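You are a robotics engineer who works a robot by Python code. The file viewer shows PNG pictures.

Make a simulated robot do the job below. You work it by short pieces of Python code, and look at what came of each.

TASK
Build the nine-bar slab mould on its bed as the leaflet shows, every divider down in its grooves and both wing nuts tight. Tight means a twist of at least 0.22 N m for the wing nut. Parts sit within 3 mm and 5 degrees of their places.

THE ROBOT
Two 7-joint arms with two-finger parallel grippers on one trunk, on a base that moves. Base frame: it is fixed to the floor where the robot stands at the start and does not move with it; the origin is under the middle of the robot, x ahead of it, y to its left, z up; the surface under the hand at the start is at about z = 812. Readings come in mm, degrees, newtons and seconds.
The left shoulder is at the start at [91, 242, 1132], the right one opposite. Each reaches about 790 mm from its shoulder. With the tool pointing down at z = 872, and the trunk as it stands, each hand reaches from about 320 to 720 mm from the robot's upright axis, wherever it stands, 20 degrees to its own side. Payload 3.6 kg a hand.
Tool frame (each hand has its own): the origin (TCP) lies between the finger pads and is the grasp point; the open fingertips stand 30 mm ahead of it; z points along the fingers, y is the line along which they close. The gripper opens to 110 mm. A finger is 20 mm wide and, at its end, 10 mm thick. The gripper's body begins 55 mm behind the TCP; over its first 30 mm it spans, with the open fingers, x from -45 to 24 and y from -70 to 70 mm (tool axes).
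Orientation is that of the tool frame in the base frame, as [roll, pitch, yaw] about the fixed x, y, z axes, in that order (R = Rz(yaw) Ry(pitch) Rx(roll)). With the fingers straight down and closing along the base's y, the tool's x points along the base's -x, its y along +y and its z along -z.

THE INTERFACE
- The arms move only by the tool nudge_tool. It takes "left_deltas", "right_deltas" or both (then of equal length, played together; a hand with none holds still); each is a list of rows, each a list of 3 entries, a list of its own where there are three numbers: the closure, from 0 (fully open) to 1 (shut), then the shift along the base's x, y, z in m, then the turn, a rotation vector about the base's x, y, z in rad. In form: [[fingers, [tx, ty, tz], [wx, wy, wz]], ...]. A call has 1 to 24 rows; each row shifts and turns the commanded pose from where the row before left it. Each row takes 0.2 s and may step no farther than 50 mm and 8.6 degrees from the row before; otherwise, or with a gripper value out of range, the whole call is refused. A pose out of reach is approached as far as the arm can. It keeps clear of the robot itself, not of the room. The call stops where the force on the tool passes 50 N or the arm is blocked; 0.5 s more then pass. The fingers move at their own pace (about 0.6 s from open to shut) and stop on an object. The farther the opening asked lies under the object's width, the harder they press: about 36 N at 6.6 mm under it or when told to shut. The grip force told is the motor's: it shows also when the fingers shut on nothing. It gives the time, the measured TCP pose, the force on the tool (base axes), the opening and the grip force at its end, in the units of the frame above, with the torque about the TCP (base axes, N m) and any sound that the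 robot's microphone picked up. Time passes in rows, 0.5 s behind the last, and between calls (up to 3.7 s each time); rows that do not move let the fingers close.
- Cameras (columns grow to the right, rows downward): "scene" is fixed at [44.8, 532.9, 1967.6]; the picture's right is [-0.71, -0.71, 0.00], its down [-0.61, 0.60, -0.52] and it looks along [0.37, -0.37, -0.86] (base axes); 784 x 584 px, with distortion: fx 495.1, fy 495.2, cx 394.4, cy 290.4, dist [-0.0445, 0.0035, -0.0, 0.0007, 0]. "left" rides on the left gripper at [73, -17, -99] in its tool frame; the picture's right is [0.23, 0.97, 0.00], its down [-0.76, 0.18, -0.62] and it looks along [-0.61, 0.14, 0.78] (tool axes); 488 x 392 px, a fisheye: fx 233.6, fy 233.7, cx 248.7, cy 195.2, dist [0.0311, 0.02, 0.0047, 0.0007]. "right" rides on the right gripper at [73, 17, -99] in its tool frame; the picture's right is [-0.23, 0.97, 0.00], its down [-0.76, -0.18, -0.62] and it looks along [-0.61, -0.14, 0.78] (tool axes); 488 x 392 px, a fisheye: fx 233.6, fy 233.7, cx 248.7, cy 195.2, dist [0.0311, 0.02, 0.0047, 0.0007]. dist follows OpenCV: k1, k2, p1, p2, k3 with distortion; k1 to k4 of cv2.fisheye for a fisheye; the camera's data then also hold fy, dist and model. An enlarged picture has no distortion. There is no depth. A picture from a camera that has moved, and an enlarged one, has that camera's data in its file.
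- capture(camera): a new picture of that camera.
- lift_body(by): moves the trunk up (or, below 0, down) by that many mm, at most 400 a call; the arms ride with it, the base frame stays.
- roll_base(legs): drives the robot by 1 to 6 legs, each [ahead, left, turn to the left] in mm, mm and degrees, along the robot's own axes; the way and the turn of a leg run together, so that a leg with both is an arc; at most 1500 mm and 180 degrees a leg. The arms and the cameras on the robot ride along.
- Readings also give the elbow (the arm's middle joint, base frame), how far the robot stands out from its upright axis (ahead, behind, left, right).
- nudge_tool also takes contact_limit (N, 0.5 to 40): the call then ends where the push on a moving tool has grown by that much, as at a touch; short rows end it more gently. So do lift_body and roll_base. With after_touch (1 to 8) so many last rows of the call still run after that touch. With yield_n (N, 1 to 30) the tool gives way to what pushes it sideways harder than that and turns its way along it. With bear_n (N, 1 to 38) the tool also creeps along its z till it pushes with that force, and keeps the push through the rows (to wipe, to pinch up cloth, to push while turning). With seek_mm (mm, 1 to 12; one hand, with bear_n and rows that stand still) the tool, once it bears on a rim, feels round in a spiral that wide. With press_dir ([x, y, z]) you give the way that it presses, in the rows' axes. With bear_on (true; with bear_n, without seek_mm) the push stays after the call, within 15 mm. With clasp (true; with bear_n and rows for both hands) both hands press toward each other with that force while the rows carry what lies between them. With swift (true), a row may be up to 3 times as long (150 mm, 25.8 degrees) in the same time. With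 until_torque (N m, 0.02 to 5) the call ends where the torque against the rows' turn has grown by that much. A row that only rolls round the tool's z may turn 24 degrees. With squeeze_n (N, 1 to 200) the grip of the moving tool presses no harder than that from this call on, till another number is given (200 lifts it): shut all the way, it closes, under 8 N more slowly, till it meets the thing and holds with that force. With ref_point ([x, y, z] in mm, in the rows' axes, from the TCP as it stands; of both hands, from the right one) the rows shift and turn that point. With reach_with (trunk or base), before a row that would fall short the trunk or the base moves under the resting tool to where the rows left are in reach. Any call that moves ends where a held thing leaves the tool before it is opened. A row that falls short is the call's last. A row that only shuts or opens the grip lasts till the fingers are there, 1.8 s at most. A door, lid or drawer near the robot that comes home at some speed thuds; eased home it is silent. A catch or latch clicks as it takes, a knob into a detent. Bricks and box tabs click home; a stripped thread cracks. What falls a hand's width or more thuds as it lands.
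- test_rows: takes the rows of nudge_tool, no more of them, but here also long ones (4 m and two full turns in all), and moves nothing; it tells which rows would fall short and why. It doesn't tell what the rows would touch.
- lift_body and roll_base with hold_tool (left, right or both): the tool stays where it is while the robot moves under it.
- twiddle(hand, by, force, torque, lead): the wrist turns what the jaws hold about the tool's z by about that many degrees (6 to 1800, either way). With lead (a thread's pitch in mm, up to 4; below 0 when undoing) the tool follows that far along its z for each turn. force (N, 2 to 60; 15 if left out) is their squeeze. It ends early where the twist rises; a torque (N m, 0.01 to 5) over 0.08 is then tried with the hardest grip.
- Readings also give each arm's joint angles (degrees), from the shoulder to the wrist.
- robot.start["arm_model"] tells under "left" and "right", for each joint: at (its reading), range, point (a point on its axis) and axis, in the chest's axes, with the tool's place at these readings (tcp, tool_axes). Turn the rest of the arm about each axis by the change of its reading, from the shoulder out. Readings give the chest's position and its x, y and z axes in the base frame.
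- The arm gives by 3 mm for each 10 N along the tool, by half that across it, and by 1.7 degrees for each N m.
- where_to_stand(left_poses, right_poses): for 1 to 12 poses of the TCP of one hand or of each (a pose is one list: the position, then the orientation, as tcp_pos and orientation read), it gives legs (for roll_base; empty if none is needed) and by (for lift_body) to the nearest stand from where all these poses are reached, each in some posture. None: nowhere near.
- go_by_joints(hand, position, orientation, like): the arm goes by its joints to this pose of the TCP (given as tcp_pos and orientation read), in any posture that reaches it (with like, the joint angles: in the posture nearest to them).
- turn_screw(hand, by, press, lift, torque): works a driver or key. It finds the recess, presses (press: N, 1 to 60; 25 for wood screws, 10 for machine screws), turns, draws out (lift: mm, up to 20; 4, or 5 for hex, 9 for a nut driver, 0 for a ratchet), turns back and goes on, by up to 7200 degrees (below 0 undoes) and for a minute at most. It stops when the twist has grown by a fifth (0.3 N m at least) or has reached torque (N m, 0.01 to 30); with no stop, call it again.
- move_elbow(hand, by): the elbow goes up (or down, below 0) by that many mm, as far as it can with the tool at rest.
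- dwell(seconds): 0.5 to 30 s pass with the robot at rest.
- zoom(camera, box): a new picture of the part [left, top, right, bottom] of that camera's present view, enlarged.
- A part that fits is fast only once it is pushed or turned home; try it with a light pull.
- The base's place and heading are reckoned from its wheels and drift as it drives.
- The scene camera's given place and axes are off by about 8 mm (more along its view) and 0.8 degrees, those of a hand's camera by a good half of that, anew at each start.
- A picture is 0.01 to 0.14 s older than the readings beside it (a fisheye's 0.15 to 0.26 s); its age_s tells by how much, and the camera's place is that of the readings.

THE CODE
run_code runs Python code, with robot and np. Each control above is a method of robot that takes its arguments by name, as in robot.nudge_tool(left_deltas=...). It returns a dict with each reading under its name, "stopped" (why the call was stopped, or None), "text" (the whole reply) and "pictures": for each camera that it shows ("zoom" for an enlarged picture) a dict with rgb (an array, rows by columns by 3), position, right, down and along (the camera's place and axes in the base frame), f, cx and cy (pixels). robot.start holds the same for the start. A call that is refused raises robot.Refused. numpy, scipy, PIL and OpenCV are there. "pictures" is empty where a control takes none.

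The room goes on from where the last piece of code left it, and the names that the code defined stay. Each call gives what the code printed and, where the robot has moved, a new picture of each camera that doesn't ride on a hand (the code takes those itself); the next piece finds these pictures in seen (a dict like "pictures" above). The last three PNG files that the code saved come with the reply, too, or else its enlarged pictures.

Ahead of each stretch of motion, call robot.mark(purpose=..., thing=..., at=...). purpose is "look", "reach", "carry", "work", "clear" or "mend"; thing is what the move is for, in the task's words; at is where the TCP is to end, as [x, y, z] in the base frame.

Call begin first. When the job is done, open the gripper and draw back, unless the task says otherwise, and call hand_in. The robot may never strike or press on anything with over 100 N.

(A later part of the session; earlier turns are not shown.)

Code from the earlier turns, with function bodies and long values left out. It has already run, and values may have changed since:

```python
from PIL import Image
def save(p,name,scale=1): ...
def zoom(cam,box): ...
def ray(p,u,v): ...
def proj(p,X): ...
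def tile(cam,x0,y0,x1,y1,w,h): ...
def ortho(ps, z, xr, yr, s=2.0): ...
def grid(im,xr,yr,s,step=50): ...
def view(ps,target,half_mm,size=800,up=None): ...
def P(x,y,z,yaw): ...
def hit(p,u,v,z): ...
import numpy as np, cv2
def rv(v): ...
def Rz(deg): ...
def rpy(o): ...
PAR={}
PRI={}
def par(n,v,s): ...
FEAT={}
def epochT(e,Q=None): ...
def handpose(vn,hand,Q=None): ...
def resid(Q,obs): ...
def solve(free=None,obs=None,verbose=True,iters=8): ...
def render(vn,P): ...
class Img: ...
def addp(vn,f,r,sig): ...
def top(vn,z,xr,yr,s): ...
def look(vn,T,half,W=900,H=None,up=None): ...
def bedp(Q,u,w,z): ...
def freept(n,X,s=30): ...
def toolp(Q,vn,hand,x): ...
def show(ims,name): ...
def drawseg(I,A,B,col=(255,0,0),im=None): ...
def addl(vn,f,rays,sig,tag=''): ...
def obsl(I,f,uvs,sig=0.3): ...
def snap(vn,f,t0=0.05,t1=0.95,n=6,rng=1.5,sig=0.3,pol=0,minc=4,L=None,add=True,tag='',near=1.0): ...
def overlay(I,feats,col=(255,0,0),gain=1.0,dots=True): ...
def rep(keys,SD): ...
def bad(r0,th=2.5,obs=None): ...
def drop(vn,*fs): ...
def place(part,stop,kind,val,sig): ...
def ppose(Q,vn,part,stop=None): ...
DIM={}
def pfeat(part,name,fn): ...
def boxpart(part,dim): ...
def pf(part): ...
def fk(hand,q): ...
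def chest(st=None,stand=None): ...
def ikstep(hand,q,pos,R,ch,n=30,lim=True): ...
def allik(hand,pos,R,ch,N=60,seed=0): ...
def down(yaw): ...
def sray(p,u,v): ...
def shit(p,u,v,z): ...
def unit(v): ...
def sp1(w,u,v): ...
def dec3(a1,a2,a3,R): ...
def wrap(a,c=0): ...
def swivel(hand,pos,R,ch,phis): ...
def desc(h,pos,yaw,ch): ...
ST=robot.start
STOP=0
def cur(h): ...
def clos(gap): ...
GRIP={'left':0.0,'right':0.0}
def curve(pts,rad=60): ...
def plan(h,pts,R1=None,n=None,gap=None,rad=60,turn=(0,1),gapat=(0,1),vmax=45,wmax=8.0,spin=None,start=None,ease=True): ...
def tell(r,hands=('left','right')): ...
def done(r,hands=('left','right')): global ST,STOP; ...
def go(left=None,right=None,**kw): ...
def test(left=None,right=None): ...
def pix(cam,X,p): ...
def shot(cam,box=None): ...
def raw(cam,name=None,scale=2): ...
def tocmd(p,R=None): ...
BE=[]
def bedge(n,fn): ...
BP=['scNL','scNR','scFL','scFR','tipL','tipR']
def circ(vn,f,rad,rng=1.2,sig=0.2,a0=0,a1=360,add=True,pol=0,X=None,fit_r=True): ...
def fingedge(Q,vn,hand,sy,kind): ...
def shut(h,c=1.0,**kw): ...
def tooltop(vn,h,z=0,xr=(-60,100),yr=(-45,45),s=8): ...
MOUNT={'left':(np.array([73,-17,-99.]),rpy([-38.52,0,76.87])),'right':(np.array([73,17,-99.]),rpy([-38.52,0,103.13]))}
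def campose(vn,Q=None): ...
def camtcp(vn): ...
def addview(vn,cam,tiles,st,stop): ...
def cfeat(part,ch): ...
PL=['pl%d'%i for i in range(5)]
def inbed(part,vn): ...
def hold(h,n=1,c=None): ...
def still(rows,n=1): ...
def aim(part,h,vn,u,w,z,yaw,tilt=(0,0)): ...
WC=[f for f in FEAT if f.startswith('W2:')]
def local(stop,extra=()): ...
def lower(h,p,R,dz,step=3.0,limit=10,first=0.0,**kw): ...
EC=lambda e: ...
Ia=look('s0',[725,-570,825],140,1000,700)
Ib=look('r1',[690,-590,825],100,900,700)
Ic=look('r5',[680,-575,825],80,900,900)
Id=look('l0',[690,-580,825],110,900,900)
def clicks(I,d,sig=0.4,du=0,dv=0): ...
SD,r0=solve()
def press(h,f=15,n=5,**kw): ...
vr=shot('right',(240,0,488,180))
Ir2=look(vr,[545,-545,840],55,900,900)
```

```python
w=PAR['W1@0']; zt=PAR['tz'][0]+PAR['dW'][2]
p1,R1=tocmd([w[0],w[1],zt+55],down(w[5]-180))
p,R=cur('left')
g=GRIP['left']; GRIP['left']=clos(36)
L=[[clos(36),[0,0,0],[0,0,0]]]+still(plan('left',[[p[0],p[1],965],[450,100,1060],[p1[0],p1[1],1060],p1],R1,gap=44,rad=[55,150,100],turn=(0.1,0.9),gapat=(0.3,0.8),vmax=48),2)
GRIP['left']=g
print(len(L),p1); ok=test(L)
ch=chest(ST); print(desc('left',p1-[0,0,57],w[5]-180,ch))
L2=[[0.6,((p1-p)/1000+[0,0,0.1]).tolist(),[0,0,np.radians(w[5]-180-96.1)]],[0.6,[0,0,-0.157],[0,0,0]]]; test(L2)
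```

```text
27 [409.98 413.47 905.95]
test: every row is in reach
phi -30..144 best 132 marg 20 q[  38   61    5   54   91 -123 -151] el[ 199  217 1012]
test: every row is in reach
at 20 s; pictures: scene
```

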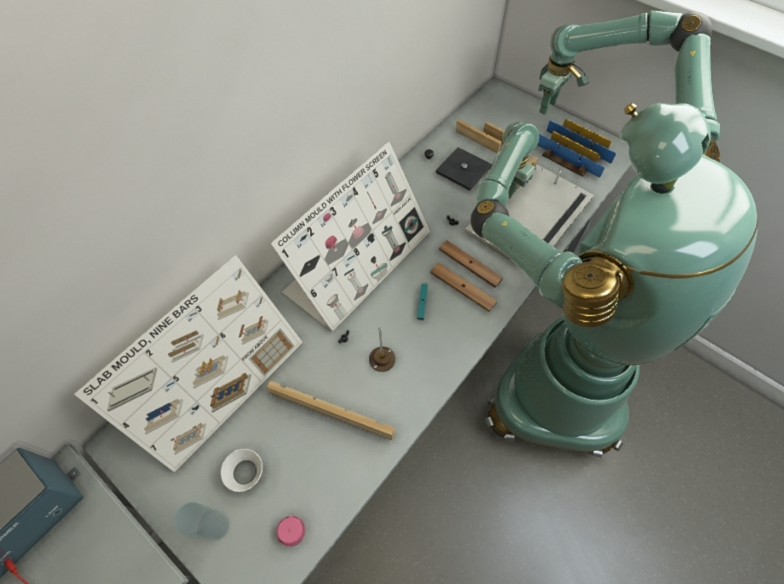

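```python
robot.mark(purpose='clear',thing='first long wall',at=cur('left')[0].tolist())
shut('left',clos(36))
p,R=cur('left')
L=plan('left',[[p[0],p[1],955],[450,100,1050],[p1[0],p1[1],1050],p1],R1,gap=44,rad=[50,150,100],turn=(0.1,0.9),gapat=(0.3,0.8),vmax=49.5)
L=still(L,min(2,24-len(L))); print(len(L))
robot.mark(purpose='reach',thing='second long wall',at=p1.round(1).tolist())
go(L)
vl=shot('left'); vr=shot('right',(240,0,488,180)); vs=shot('scene',(440,130,620,290))
place('W2',9,'bed',[89.8,0,44.5,0,0,90],[1,1.5,2,1,.3,.3])
I=top(vl,zt,(240,560),(250,540),3); Ir2=look(vr,[545,-500,840],90,900,900)
show([overlay(I,pf('W1'),gain=1.3),overlay(Ir2,WC+pf('W2')+['scFR','bcFR'])],'a.png')
Is=look(vs,[535,-400,840],150,1100,900); Image.fromarray(overlay(Is,pf('W2'))).save('b.png')
```

```text
t 22.0 stopped: None
  left [538.3, -395.6, 862.6] [-179.7, 0.0, 96.2] F [0.2, -0.3, -0.7] T [-0.01, 0.01, 0.01] gap 35.7 grip 0.0 
     q [83.3, -11.7, -81.3, 66.7, 107.3, -115.3, 26.2] elbow [423.2, -132.7, 1044.2]
  * left_mean force [-0.4, -0.16, -0.21]
  * right_mean force [-0.06, 0.15, 0.1]
  * left joints allow a turn about the tool's z of [200.0, -170.0]
  chest [129.2, -305.2, 1137.8] base [61.4, -309.9, 4.4]
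24
t 27.1 stopped: None
  left [407.3, 412.6, 898.8] [179.8, -0.3, 24.7] F [0.4, 0.9, -0.2] T [0.0, 0.0, 0.0] gap 43.6 grip 0.1 
     q [60.4, 81.1, -47.9, 58.4, 118.3, -106.6, -150.8] elbow [167.6, 246.1, 1099.3]
  * left joints allow a turn about the tool's z of [20.0, -320.0]
  chest [129.1, -304.9, 1137.6] base [61.4, -309.9, 4.4]
at 27 s; pictures: scene, a.png, b.png
```

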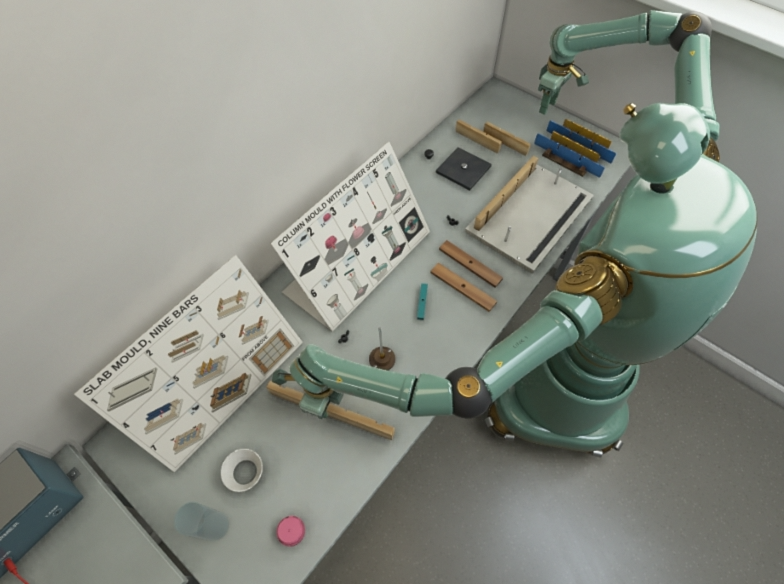

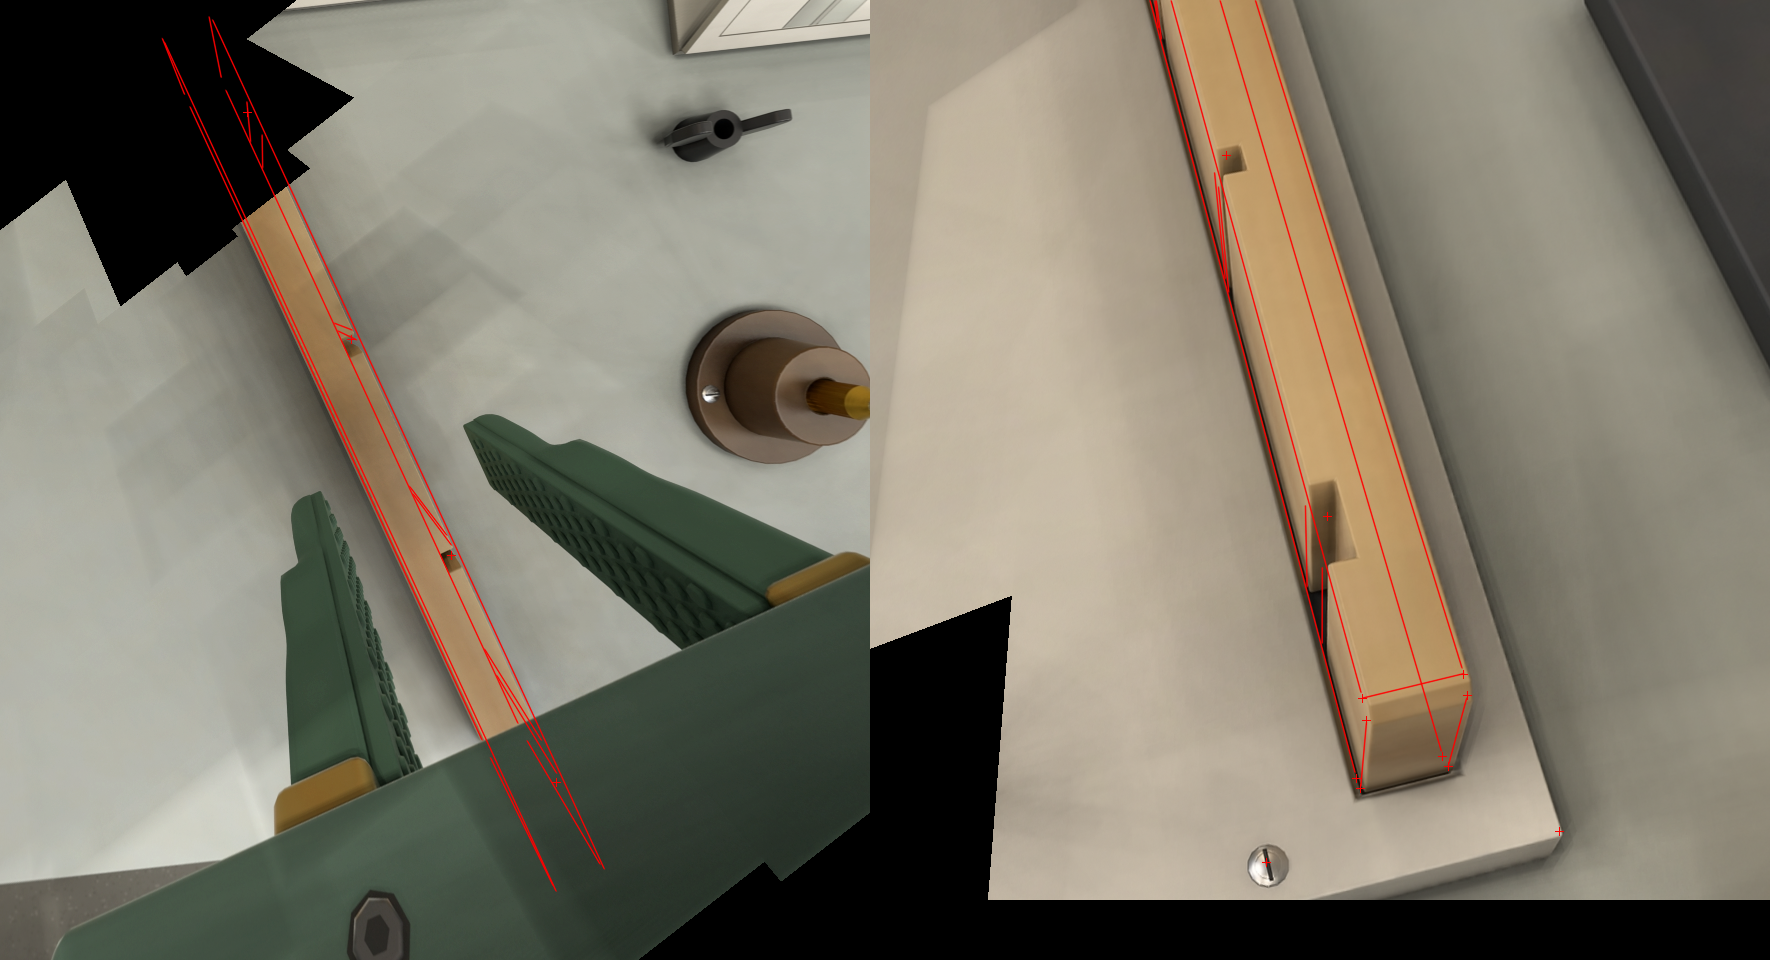

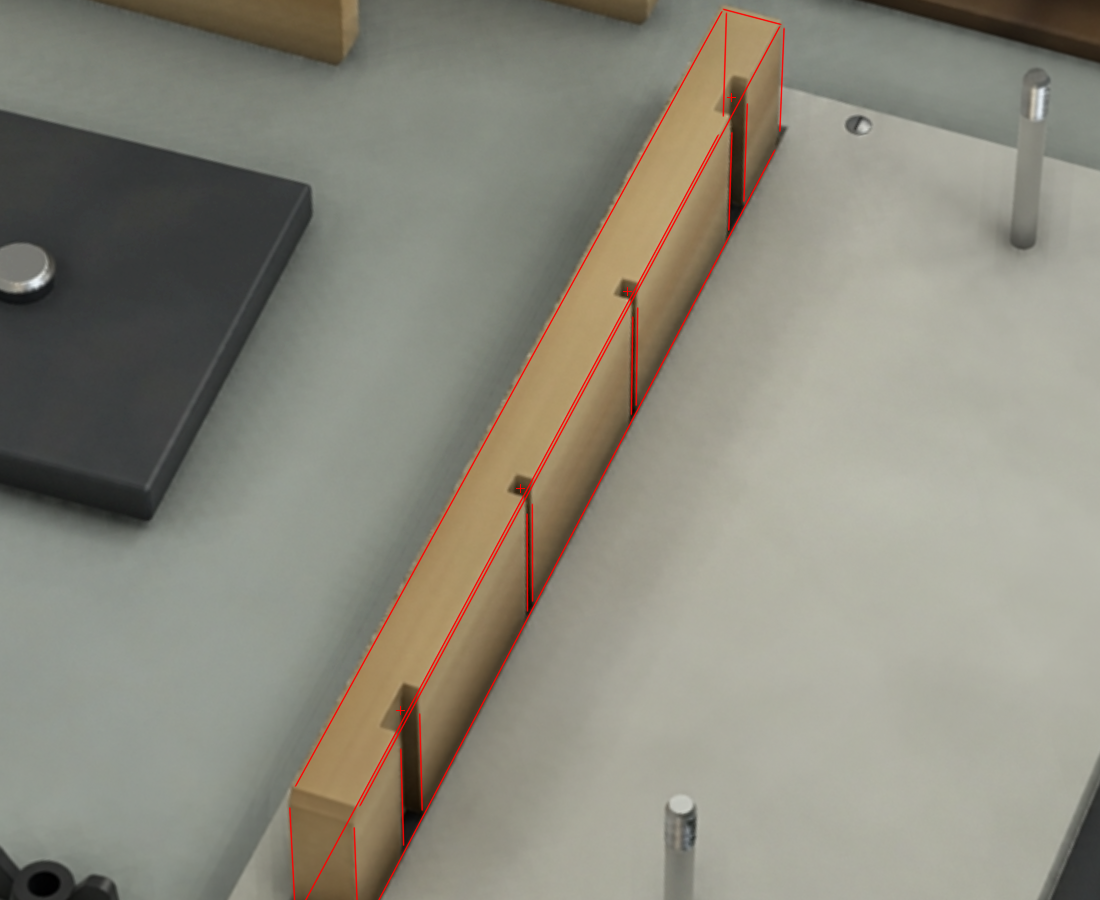

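```python
clicks(Ir2,{'W2:ct-+':(1365,700),'W2:ct--':(1467,676),'W2:cm-+':(1370,721),'W2:cm--':(1471,696),'W2.m0':(1333,521),'W2.m1':(1232,161),'scFR':(1268,865),'bcFR':(1562,833)},0.35,du=870)
clicks(Is,{'W2:ct+-':(293,786),'W2:ct++':(360,804),'W2:cm+-':(290,805),'W2:cm++':(354,824),'W2:ct--':(724,7),'W2:ct-+':(781,21),'W2.m3':(401,708),'W2.m2':(520,486),'W2.m1':(626,289),'W2.m0':(731,96),'scFR':(858,125),'tipL':(680,804),'tipR':(1036,77)},0.45)
PRI['n_10_left']=(np.zeros(6),np.array([4,4,4,.5,.5,.5]))
clicks(I,{'W1.m1':(350,346),'W1.m2':(451,560),'rs1':(711,394),'nutA':(724,128)},0.5)
Ic=top('s0',817,(470,550),(230,310),8)
SD,r0=solve(); bad(r0,1.8); rep(['W2@9','n_10_left','dW','p_nutA'],SD)
w=PAR['W1@0']; zt=PAR['tz'][0]+PAR['dW'][2]
p1,R1=tocmd([w[0],w[1],zt-1],down(w[5]-180)); print(p1)
robot.mark(purpose='reach',thing='second long wall',at=p1.round(1).tolist())
go(still(plan('left',[p1+[0,0,25],p1],R1,gap=34,rad=20,vmax=20),1))
vl=shot('left'); I=tooltop(vl,'left',0,yr=(-35,35)); Image.fromarray(overlay(I,pf('W1'),gain=1.3)).save('a.png')
```

```text
iters 4 n 620 rms 0.5
  off: r5 W2:cb-+ [0.06 0.7 ]
  off: r5 bcFR [-0.14 -0.55]
W2@9 [89.86 -0.31 44.87  0.16  0.07 90.01] +- [0.24 0.33 0.43 0.82 0.13 0.07]
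n_10_left [ 1.6  -0.04  0.03 -0.15  0.11 -0.34] +- [1.83 1.63 1.43 0.37 0.39 0.25]
dW [159.75   8.84  48.98  39.52   1.9  122.84   6.36] +- [0.3  0.05 0.38 0.14 0.15 0.26 0.15]
p_nutA [532.26 258.4  814.46] +- [2.02 2.88 2.89]
[409.48 413.48 849.91]
t 28.5 stopped: None
  left [409.9, 414.7, 851.4] [180.0, -0.1, 24.7] F [0.1, 0.1, 0.0] T [0.0, -0.02, 0.01] gap 33.7 grip 0.2 
     q [58.7, 77.7, -52.7, 53.5, 115.7, -97.7, -156.8] elbow [178.6, 241.6, 1087.5]
  * left joints allow a turn about the tool's z of [10.0, -330.0]
  chest [129.3, -305.6, 1138.0] base [61.4, -309.9, 4.4]
at 29 s; pictures: scene, a.png
```

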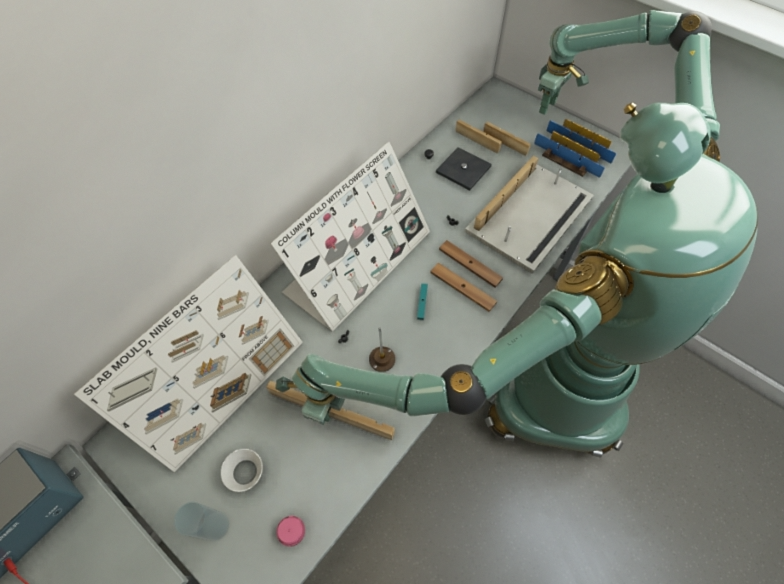

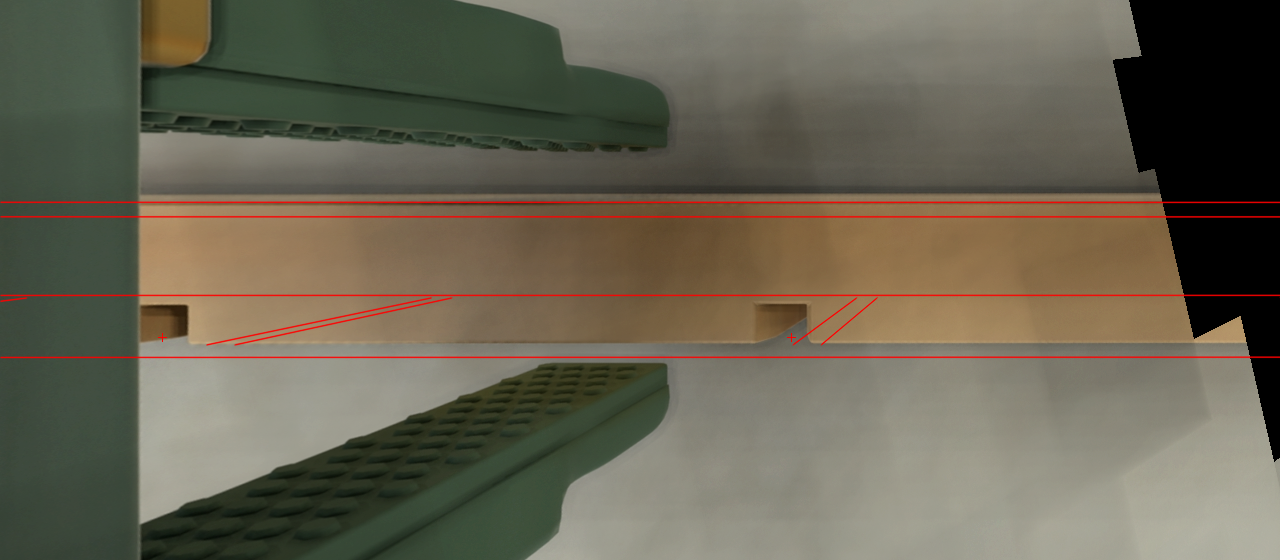

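```python
clicks(I,{'W1.m1':(781,323)},0.25); obsl(I,'W1.t+',[(250,343),(700,343),(1100,343)],0.2); obsl(I,'W1.t-',[(250,204),(700,205),(1100,205)],0.25)
for w_ in('W1','W2'):
    for i,(sx,a,hw) in enumerate(((-1,5,7.5),(-1,3,3.4),(1,3,3.4),(1,5,7.5))):
        for ns,s in(('a',-1),('b',1)): pfeat(w_,'k%d%s'%(i,ns),lambda d,sx=sx,a=a,hw=hw,s=s:[sx*d[a]+s*hw,d[1]-5,0])
shut('left')
place('W1',STOP,'left',[0,0,0,0,0,180],[3,0.7,2.5,0.4,0.5,0.4])
p,R=cur('left')
p1,R1=tocmd(bedp(PAR,-PAR['bedd'][2],0,49+13),down(PAR['bed'][3]+90))
L=plan('left',[[p[0],p[1],1058],[400,60,1058],[p1[0]+8,p1[1],985],p1],R1,rad=[70,120,70],turn=(0.15,0.6),vmax=49.5)
print(len(L),p1)
if 15<ST['left_finger_gap']<20: test(L)
```

```text
t 29.2 stopped: None
  left [409.6, 414.5, 851.7] [180.0, -0.1, 24.7] F [-0.1, -0.5, 1.7] T [-0.2, 0.29, 0.07] gap 17.6 grip 35.7 
     q [58.6, 77.7, -52.6, 53.5, 115.8, -97.7, -156.9] elbow [180.5, 244.3, 1089.1]
  * left_mean force [-0.17, -0.23, 0.11]
  * right_mean force [0.28, 0.08, -0.05]
  * left joints allow a turn about the tool's z of [10.0, -330.0]
  chest [129.2, -305.9, 1138.0] base [61.4, -309.9, 4.4]
24 [ 357.59 -420.43  881.27]
test: every row is in reach
at 29 s; pictures: scene
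```

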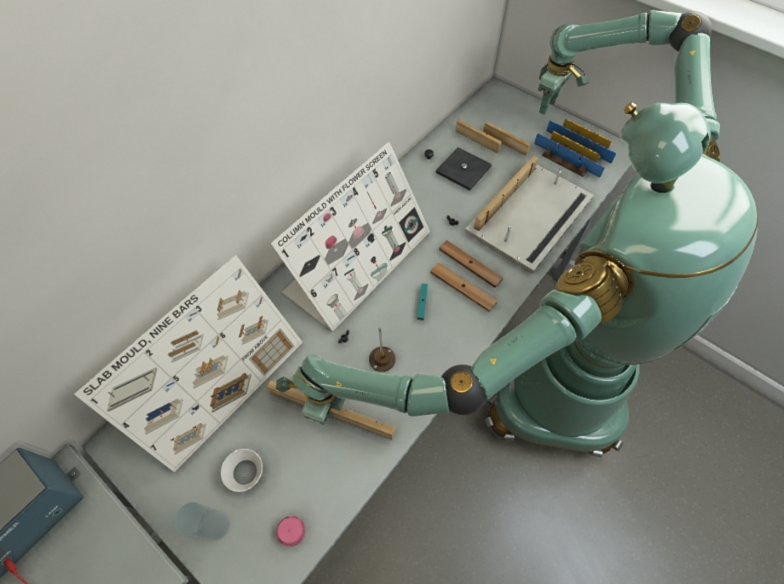

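```python
rod=PAR['p_rod']; m=1e9
for (pa,Ra),(pb,Rb) in zip(plan.poses[:-1],plan.poses[1:]):
    for t in np.linspace(0,1,5):
        for s in np.linspace(-160,160,33):
            x=(1-t)*(pa+Ra[:,0]*s)+t*(pb+Rb[:,0]*s)-[0,0,49]
            d=np.hypot(*(x-rod)[:2]); m=min(m,np.hypot(max(d-12,0),max(x[2]-rod[2],0)))
print('clearance to rod',m)
if m>20:
    robot.mark(purpose='carry',thing='second long wall',at=p1.round(1).tolist())
    go(L+hold('left',1))
    vl=shot('left'); vs=shot('scene',(440,130,620,290)); vr=shot('right',(240,0,488,180))
    Il=top(vl,820,(300,600),(-600,-250),3); Is=look(vs,[400,-400,840],170,900,900)
    show([overlay(Il,BE+BP+['W1.m1']+['W2.m%d'%i for i in range(4)],gain=1.3),overlay(Is,pf('W1'))],'a.png')
```

```text
clearance to rod 26.99819996309592
t 34.6 stopped: None
  left [357.8, -418.7, 882.2] [-180.0, 0.2, 96.0] F [-0.9, 0.2, -1.7] T [-0.01, 0.05, -0.01] gap 17.7 grip 36.1 
     q [88.5, -12.8, -92.7, 100.8, 114.7, -112.8, 62.2] elbow [426.5, -136.4, 1064.8]
  * left_mean force [0.23, 0.07, -2.0]
  * right_mean force [-0.37, -0.24, 0.09]
  * left joints allow a turn about the tool's z of [260.0, -130.0]
  chest [128.5, -304.4, 1136.7] base [61.4, -309.9, 4.4]
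at 35 s; pictures: scene, a.png
```

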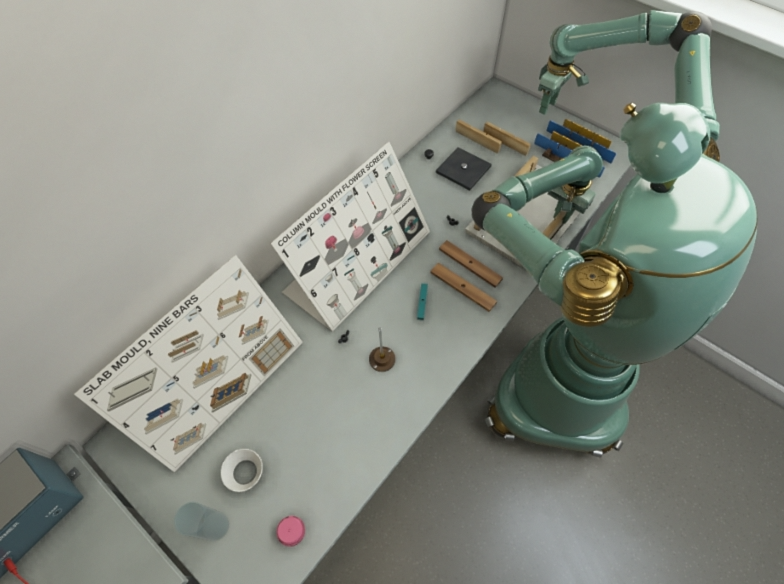

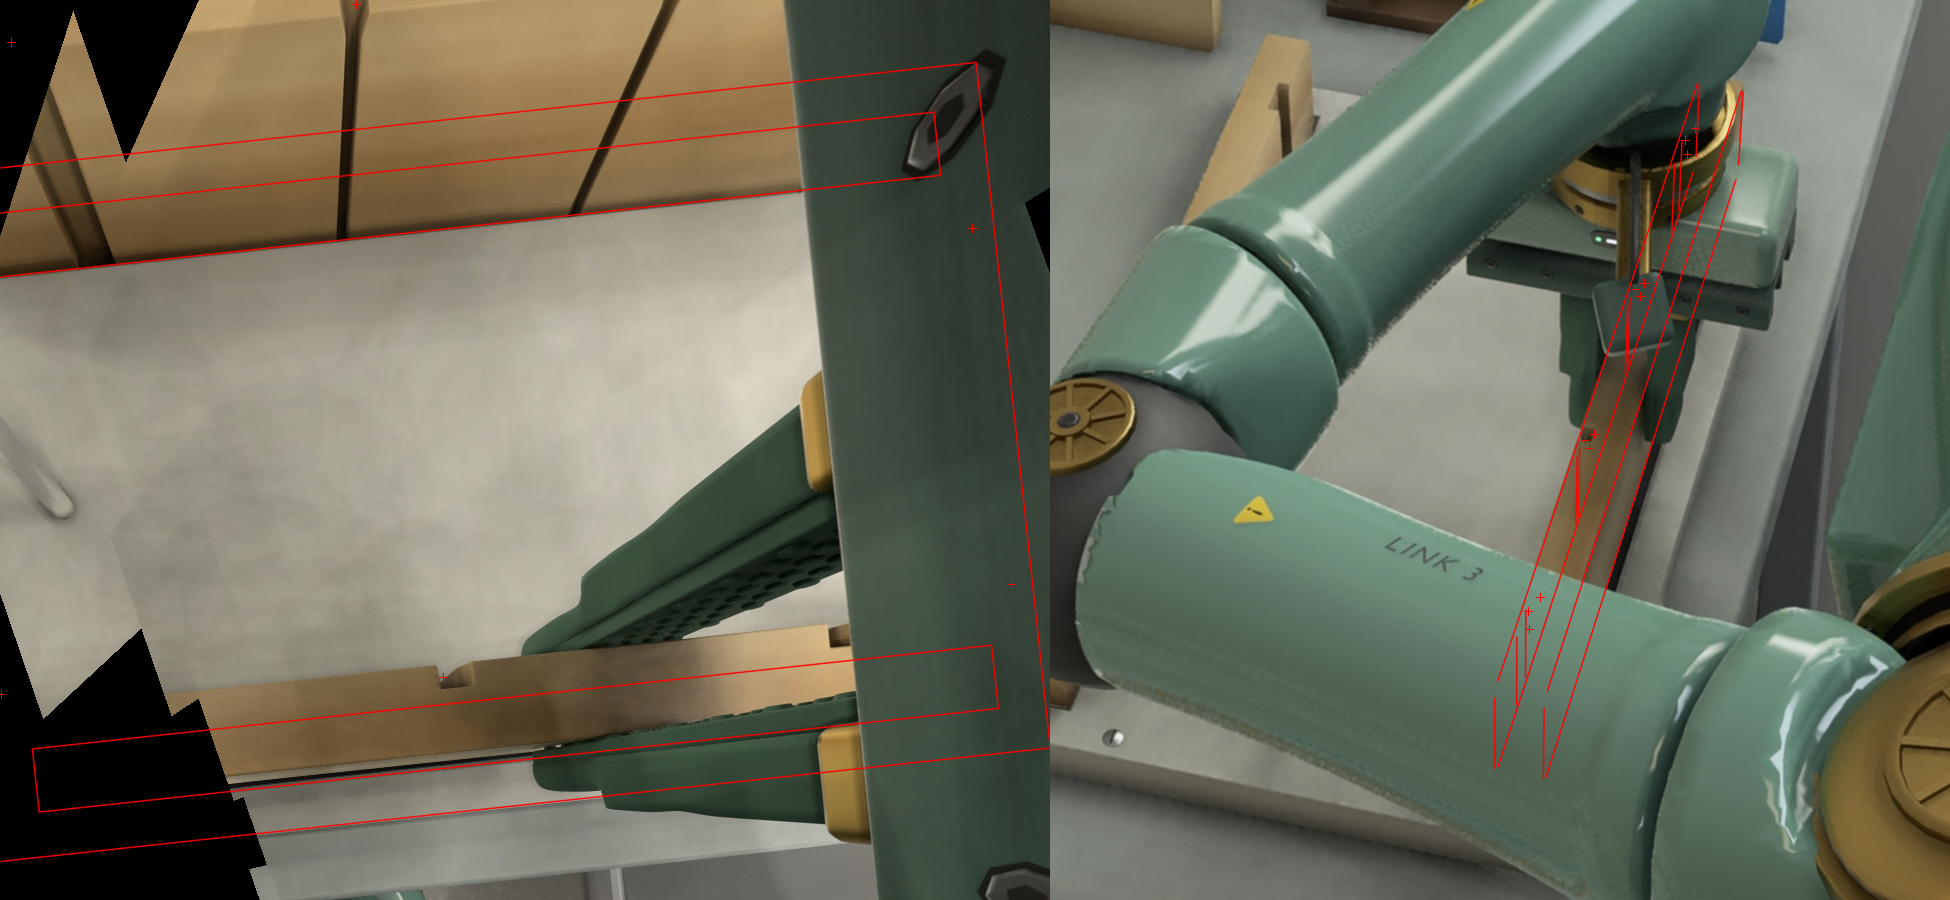

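```python
par('mouth',[3.4,7.5,5.0],[.5,.7,.5])
def mouthfeat(w_,specs,dimk='mouth'):
    for i,(sx,a,k) in enumerate(specs):
        for ns,s in(('a',-1),('b',1)):
            def F(Q,vn,sx=sx,a=a,k=k,s=s):
                p,R=ppose(Q,vn,w_); d=Q[DIM[w_]]; m=Q[dimk]; x=sx*d[a]+s*m[k]
                return p+np.array([[x,d[1]-m[-1]+0.6,0],[x,d[1]-0.8,0]])@R.T
            FEAT['%s;k%d%s'%(w_,i,ns)]=F
for w_ in('W1','W2'): mouthfeat(w_,((-1,5,1),(-1,3,0),(1,3,0),(1,5,1)))
A=tooltop(vl,'left',0,yr=(-25,25),s=10)
B=look(vl,[520,-380,835],110,1600,600)
Image.fromarray(np.vstack([overlay(A,[f for f in FEAT if f.startswith('W1;')]+['W1.t+','W1.t-','W1.b-','beN','ceNn'],gain=1.3),overlay(B,pf('W2')+['ceFn'],gain=1.3)])).save('a.png')
```

```text
at 35 s; pictures: a.png
```

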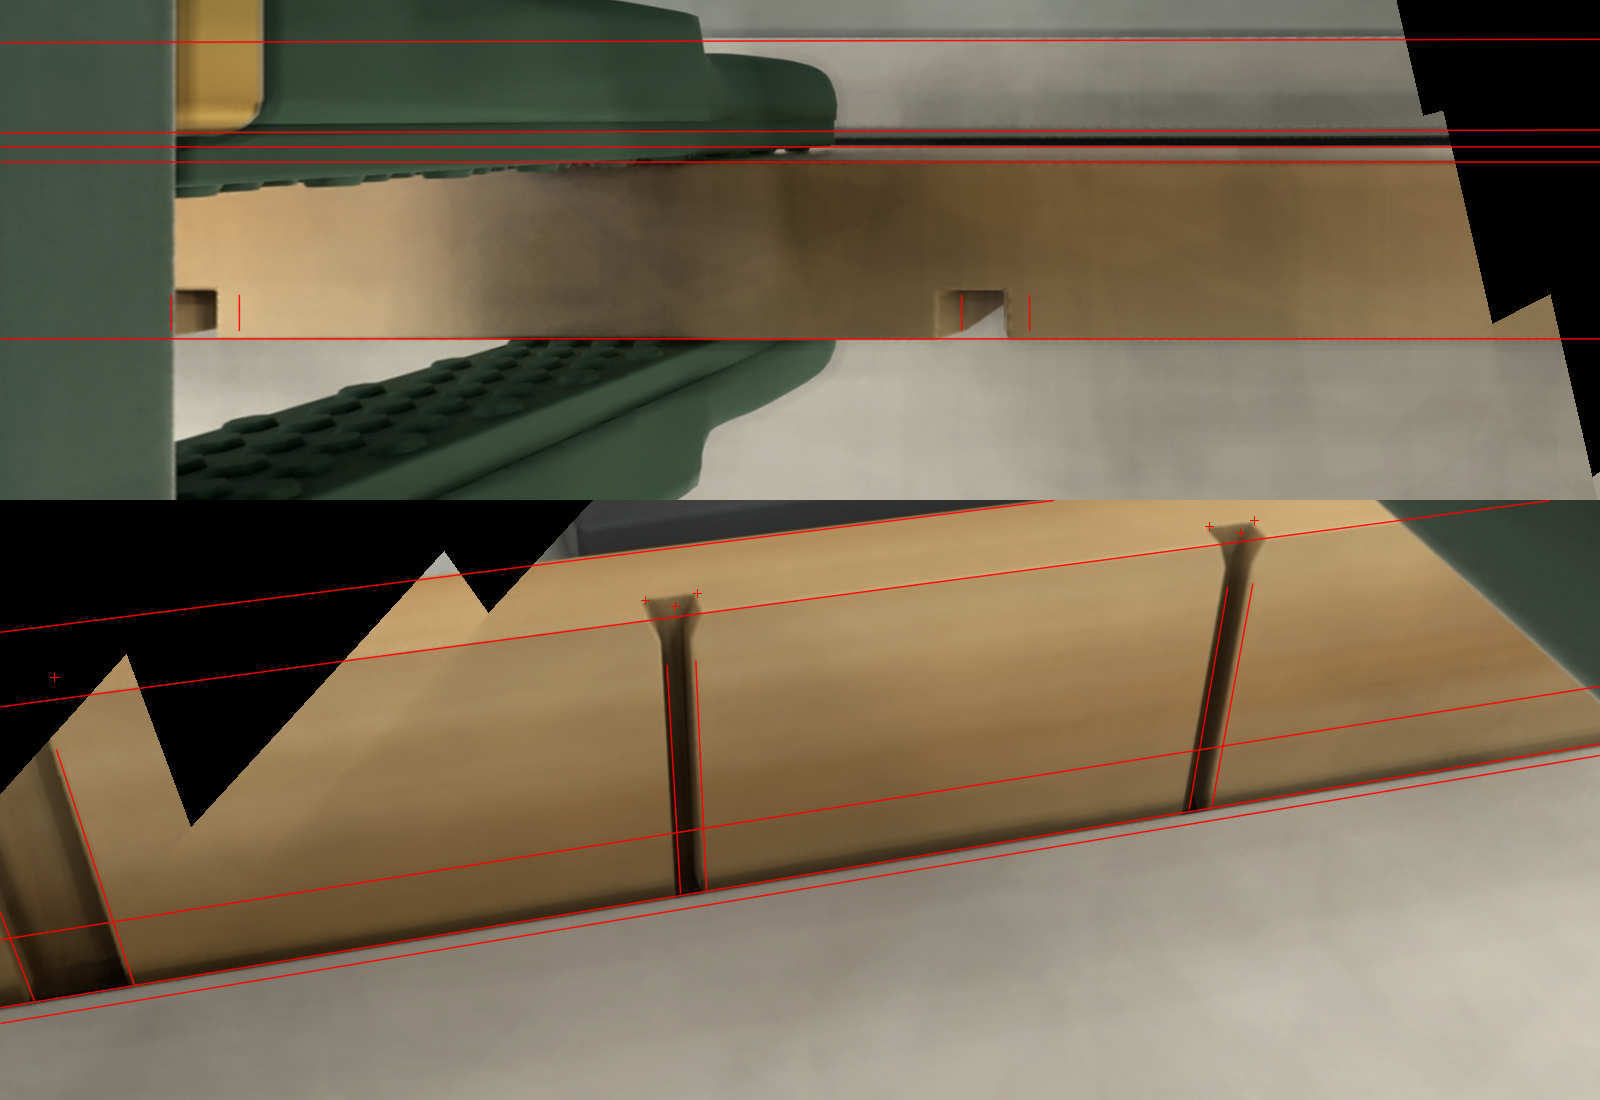

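```python
obsl(A,'W1;k1a',[(1009,315)],0.15); obsl(A,'W1;k1b',[(935,315)],0.15); obsl(A,'W1;k2a',[(219,312)],0.2)
obsl(A,'W1.t+',[(300,338),(900,338),(1400,339)],0.15); obsl(A,'W1.t-',[(900,161),(1400,162)],0.2); obsl(A,'W1.b-',[(900,146),(1400,146)],0.25)
obsl(A,'beN',[(750,37),(1380,36)],0.3); obsl(A,'ceNn',[(900,128),(1380,127)],0.3)
obsl(B,'W2.g2a',[(691,160),(701,380)],0.25); obsl(B,'W2.g2b',[(662,160),(675,380)],0.25)
obsl(B,'W2.g1a',[(1246,90),(1211,295)],0.3); obsl(B,'W2.g1b',[(1223,90),(1185,300)],0.3)
print(snap(vl,'ceFn',0.3,0.9,n=6,rng=1.0,sig=0.3),snap(vl,'W2.t-',0.45,0.65,n=3,rng=1.2,sig=0.3),snap(vl,'W2.g3a',0.2,0.8,n=2,rng=1.5,sig=0.3))
Il.obs('footL',60,504,0.6)
SD,r0=solve(); bad(r0,1.8); rep(['c_left','W1@12','n_13_left','dW','mouth','W2@9'],SD)
print(inbed('W1',vl),'goal',-PAR['bedd'][2])
```

```text
[-0.39 -0.35 -0.3  -0.27 -0.25 -0.22] [0.26 0.31 0.34] [0.54 0.57]
iters 4 n 663 rms 0.49
  off: s0 chNRf [0.73 0.17]
  off: r5 W2:cb-+ [0.05 0.69]
  off: r5 bcFR [-0.16 -0.57]
  off: l13 footL [1.1  0.45]
c_left [ 2.41  2.04  6.28 -0.16 -0.25 -0.12] +- [0.21 0.57 0.71 0.1  0.08 0.07]
W1@12 [ -2.21   0.07   0.13  -0.03   0.06 180.  ] +- [0.32 0.14 0.96 0.22 0.35 0.13]
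n_13_left [ 0.06 -0.6  -0.62 -0.04 -0.11  0.05] +- [0.55 0.61 0.66 0.14 0.17 0.12]
dW [159.86   8.83  48.97  39.49   1.91 122.89   6.4 ] +- [0.22 0.04 0.38 0.1  0.08 0.19 0.14]
mouth [3.68 7.5  5.  ] +- [0.11 0.7  0.5 ]
W2@9 [89.93 -0.22 45.18 -0.28  0.05 90.01] +- [0.19 0.24 0.25 0.52 0.1  0.06]
[-89.23  -1.15  62.75   0.07  -0.19 -90.1 ] goal -89.84256494661796
at 35 s; pictures: none, as the robot has not moved
```

```python
p,R=aim('W1','left',vl,-PAR['bedd'][2],-0.2,62.75,-90)
robot.mark(purpose='carry',thing='second long wall',at=(p-[0,0,18]).round(1).tolist())
z0=cur('left')[0][2]
lower('left',p,R,27,step=3,limit=10,first=4)
print('top now about',62.75-(z0-cur('left')[0][2]))
if z0-cur('left')[0][2]>15.5:
    robot.mark(purpose='work',thing='second long wall, pressed into its channel',at=cur('left')[0].tolist())
    press('left',15,4,yield_n=3)
vl=shot('left')
A=tooltop(vl,'left',0,yr=(-25,25),s=10)
B=look(vl,[520,-380,835],110,1600,600)
Image.fromarray(np.vstack([overlay(A,[f for f in FEAT if f.startswith('W1;')]+['W1.t+','W1.t-','beN','ceNn'],gain=1.3),overlay(B,pf('W2')+['ceFn'],gain=1.3)])).save('a.png')
```

```text
t 36.9 stopped: stopped in row 9 (left hand): the force on the tool changed by as much as was asked; the commanded pose now lies on the row's line, as far along as the tool got
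  left [357.7, -419.9, 863.4] [-179.9, 0.0, 96.1] F [-0.9, 1.6, -1.9] T [0.0, 0.04, 0.03] gap 17.7 grip 36.1 
     q [85.6, -12.8, -94.0, 99.8, 111.7, -112.6, 61.3] elbow [424.2, -137.7, 1049.1]
  * left joints allow a turn about the tool's z of [250.0, -120.0]
  * stopped in row 9 (left hand) the force on the tool changed by as much as was asked; the commanded pose now lies on the row's line, as far along as the tool got
  chest [128.4, -304.2, 1136.3] base [61.4, -309.9, 4.4]
  went down 18.8
top now about 43.94999999999993
t 37.9 stopped: None
  left [357.5, -419.9, 863.3] [179.9, 0.0, 96.2] F [1.0, 0.7, 13.8] T [-0.04, -0.01, 0.06] gap 17.7 grip 36.3 
     q [85.7, -12.8, -94.1, 99.9, 111.6, -112.5, 61.4] elbow [424.2, -137.7, 1049.1]
  * left_mean force [0.45, 2.84, 12.07]
  * right_mean force [0.1, 0.19, -0.19]
  * left joints allow a turn about the tool's z of [250.0, -120.0]
  chest [128.0, -304.3, 1136.5] base [61.4, -309.9, 4.4]
  sank 0.1
at 38 s; pictures: scene, a.png
```

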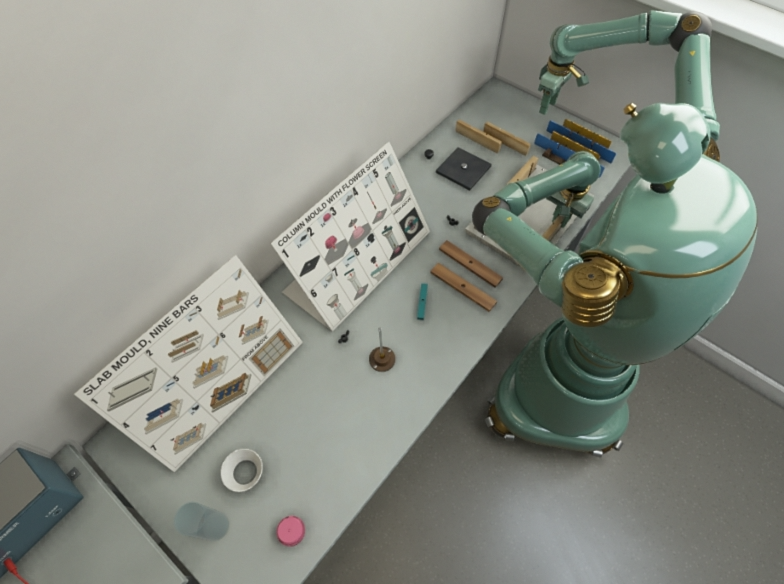

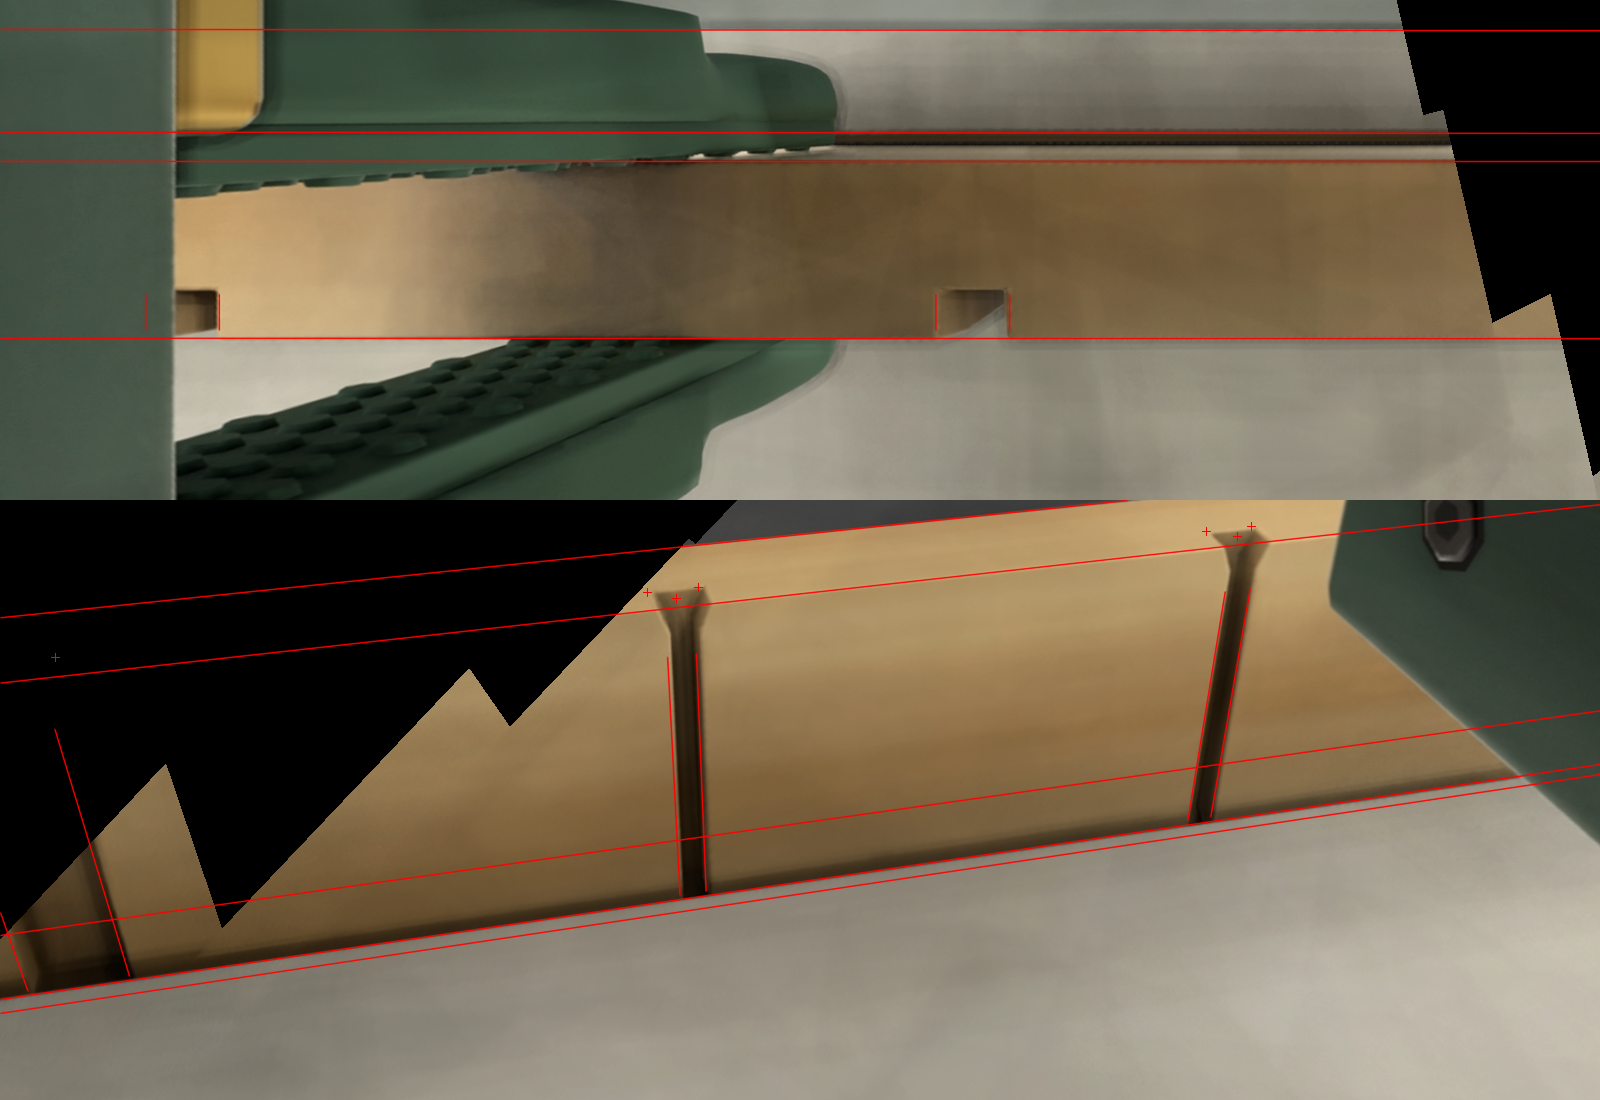

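```python
def fishpix(h,pos,R,X):
    pc,Rc=MOUNT[h]; c=pos+R@pc; d=(np.array(X,float)-c)@(R@Rc); r=np.hypot(d[...,0],d[...,1]); th=np.arctan2(r,d[...,2]); td=th*(1+.0311*th**2+.02*th**4+.0047*th**6)
    return np.stack([248.7+233.6*td*d[...,0]/r,195.2+233.6*td*d[...,1]/r],-1)
from matplotlib.path import Path as MPath
```

```text
Traceback (most recent call last):
  File "code48", line 5, in <module>
    from matplotlib.path import Path as MPath
ModuleNotFoundError: No module named 'matplotlib'
at 38 s; pictures: none, as the robot has not moved
```

```python
mask=np.zeros((392,488),np.uint8); cv2.circle(mask,(249,195),268,1,-1)
cv2.fillPoly(mask,[np.array([[25,262],[62,203],[128,212],[165,152],[190,130],[215,130],[195,228],[285,245],[285,150],[310,150],[330,185],[352,250],[412,258],[436,310],[470,392],[0,392],[0,310]])],0)
mask[:6]=0; mask[:,:4]=0; mask[:,-4:]=0
keys=[(u,w,45) for u in(-84,84) for w in(123,39,-39,-123)]+[(u,w,45) for u in(-27,27) for w in(118,-118)]+[(0,142,65),(0,-142,65)]
KP=np.array([bedp(PAR,*k) for k in keys])
res=[]
for x in(400,430,460,490):
  for y in(-60,-90,-120):
    for z in(960,1000,1040):
      for yaw in range(110,200,10):
        uv=fishpix('left',np.array([x,y,z]),down(yaw),KP).round().astype(int)
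        ok=[(0<=a<488 and 0<=b<392 and mask[b,a]>0) for a,b in uv]; res.append((sum(ok),x,y,z,yaw,''.join('#' if o else '.' for o in ok)))
res.sort(key=lambda r:(-r[0],r[3])); 
for r in res[:14]: print(r)
ch=chest(ST)
for e in('E1','E2'):
    q=PAR[e+'@0']; 
    for off in(22,):
        g=np.r_[q[:2],0]+Rz(q[5])@[off,0,0]+[0,0,848]; print(e,g,desc('right',tocmd(g),q[5],ch)); print('   rev',desc('right',tocmd(g),q[5]-180,ch))
for u,w,yaw in((-22,123,186),(22,-123,6),(-22,-123,186),(22,123,6)):
    print(u,w,yaw,desc('right',tocmd(bedp(PAR,u,w,47)),yaw,ch))
print(ST['right_joint angles'])
```

```text
(np.int64(13), 430, -90, 1040, 160, '###.##########')
(np.int64(13), 430, -120, 1040, 160, '###.##########')
(np.int64(13), 460, -120, 1040, 160, '###.##########')
(np.int64(13), 490, -90, 1040, 150, '###.##########')
(np.int64(13), 490, -120, 1040, 150, '###.##########')
(np.int64(12), 400, -60, 1040, 160, '###.##.#######')
(np.int64(12), 400, -90, 1040, 160, '###.##.#######')
(np.int64(12), 400, -120, 1040, 170, '###.#########.')
(np.int64(12), 460, -120, 1040, 150, '####.##.######')
(np.int64(12), 490, -60, 1040, 150, '##..##########')
(np.int64(11), 490, -120, 1000, 150, '##..##.#######')
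(np.int64(11), 400, -90, 1040, 170, '###.#####.###.')
(np.int64(11), 400, -120, 1040, 160, '####.#..######')
(np.int64(11), 430, -60, 1040, 150, '#####...######')
E1 [ 670.77 -600.77  848.  ] phi 48..144 best 102 marg 55 q[  79   44  -71   73  109 -108   59] el[ 410 -723 1051]
   rev phi 48..144 best 102 marg 51 q[  79   44  -71   73  109 -108 -121] el[ 409 -723 1051]
E2 [ 743.46 -541.99  848.  ] phi 36..144 best 78 marg 36 q[  96   23 -102   39  125  -92   42] el[ 470 -613 1098]
   rev phi 36..144 best 96 marg 37 q[  90   23  -83   39  112 -100 -135] el[ 466 -614 1076]
-22 123 186 phi 12..126 best 60 marg 26 q[ 118    7 -120  118  111  -68  123] el[ 470 -530 1208]
22 -123 6 phi 42..126 best 72 marg 17 q[ 116   57 -123  126  107  -81  -90] el[ 374 -776 1165]
-22 -123 186 phi 36..126 best 48 marg 8 q[-40 136  24 135  99 -53  90] el[ 381 -734 1258]
22 123 6 phi 18..132 best 72 marg 34 q[ 108   12 -111  109  113  -82  -62] el[ 478 -555 1160]
[-30.9, 133.3, 28.3, 93.5, 144.8, -81.5, 44.6]
at 38 s; pictures: none, as the robot has not moved
```

```python
robot.mark(purpose='clear',thing='second long wall',at=[440,-110,1030])
p,R=cur('left'); GRIP['left']=clos(34)
L=hold('left',2)+plan('left',[[p[0],p[1],975],[440,-110,1035]],down(160),gap=55,rad=60,turn=(0.2,1),gapat=(0.4,1))
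go(L)
place('W1',STOP,'bed',[-89.8,0,45,0,0,-90],[1,1.5,2,1,.3,.3])
q=PAR['E1@0']; g=np.r_[q[:2],0]+Rz(q[5])@[22,0,0]+[0,0,PAR['tz'][0]+PAR['dE'][2]]
p1,R1=tocmd(g+[0,0,55],down(q[5]))
Rr=still(plan('right',[p1+[0,0,45],p1],R1,gap=32,rad=45,vmax=35),2)
if test(right=Rr):
    robot.mark(purpose='reach',thing='first end wall',at=p1.round(1).tolist())
    go(right=Rr)
    vl=shot('left'); vr=shot('right'); vs=shot('scene',(440,100,620,290))
    Ir=top(vr,846,(540,860),(-720,-460),3); Il=look(vl,bedp(PAR,0,20,30),210,1100,960)
    WM=['%s.m%d'%(w,i) for w in('W1','W2') for i in range(4)]
    WC=[f for f in FEAT if f.startswith(('W2:ct','W1:ct'))]
    show([overlay(Ir,EC('E1')+EC('E2')+['E1.m0','E1.m1','E2.m0','E2.m1']+PL),overlay(Il,BP+WM+WC+['bcNL','bcFL'],gain=1.2)],'a.png')
```

```text
t 41.4 stopped: None
  left [439.4, -110.5, 1026.8] [-179.9, 0.0, 159.9] F [-0.1, -0.2, -0.1] T [-0.01, 0.02, -0.01] gap 54.9 grip 0.0 
     q [116.6, 46.6, -89.9, 125.8, 142.5, -113.5, 92.2] elbow [338.9, 159.3, 1195.6]
  * left joints allow a turn about the tool's z of [300.0, -120.0]
  chest [128.3, -304.2, 1136.8] base [61.4, -309.9, 4.4]
test: every row is in reach
t 43.1 stopped: None
  right [674.0, -598.1, 901.2] [179.9, -0.1, -174.0] F [-0.8, 0.5, 0.5] T [0.01, 0.0, -0.02] gap 32.4 grip 0.0 
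     q [-55.7, 143.1, 39.6, 75.5, 140.6, -73.5, 41.7] elbow [427.2, -696.2, 1213.3]
  * left_mean force [0.13, -0.07, 0.28]
  * right_mean force [-0.08, -0.37, -0.04]
  * right joints allow a turn about the tool's z of [130.0, -220.0]
  chest [128.3, -305.1, 1135.3] base [61.4, -309.9, 4.4]
at 43 s; pictures: scene, a.png
```

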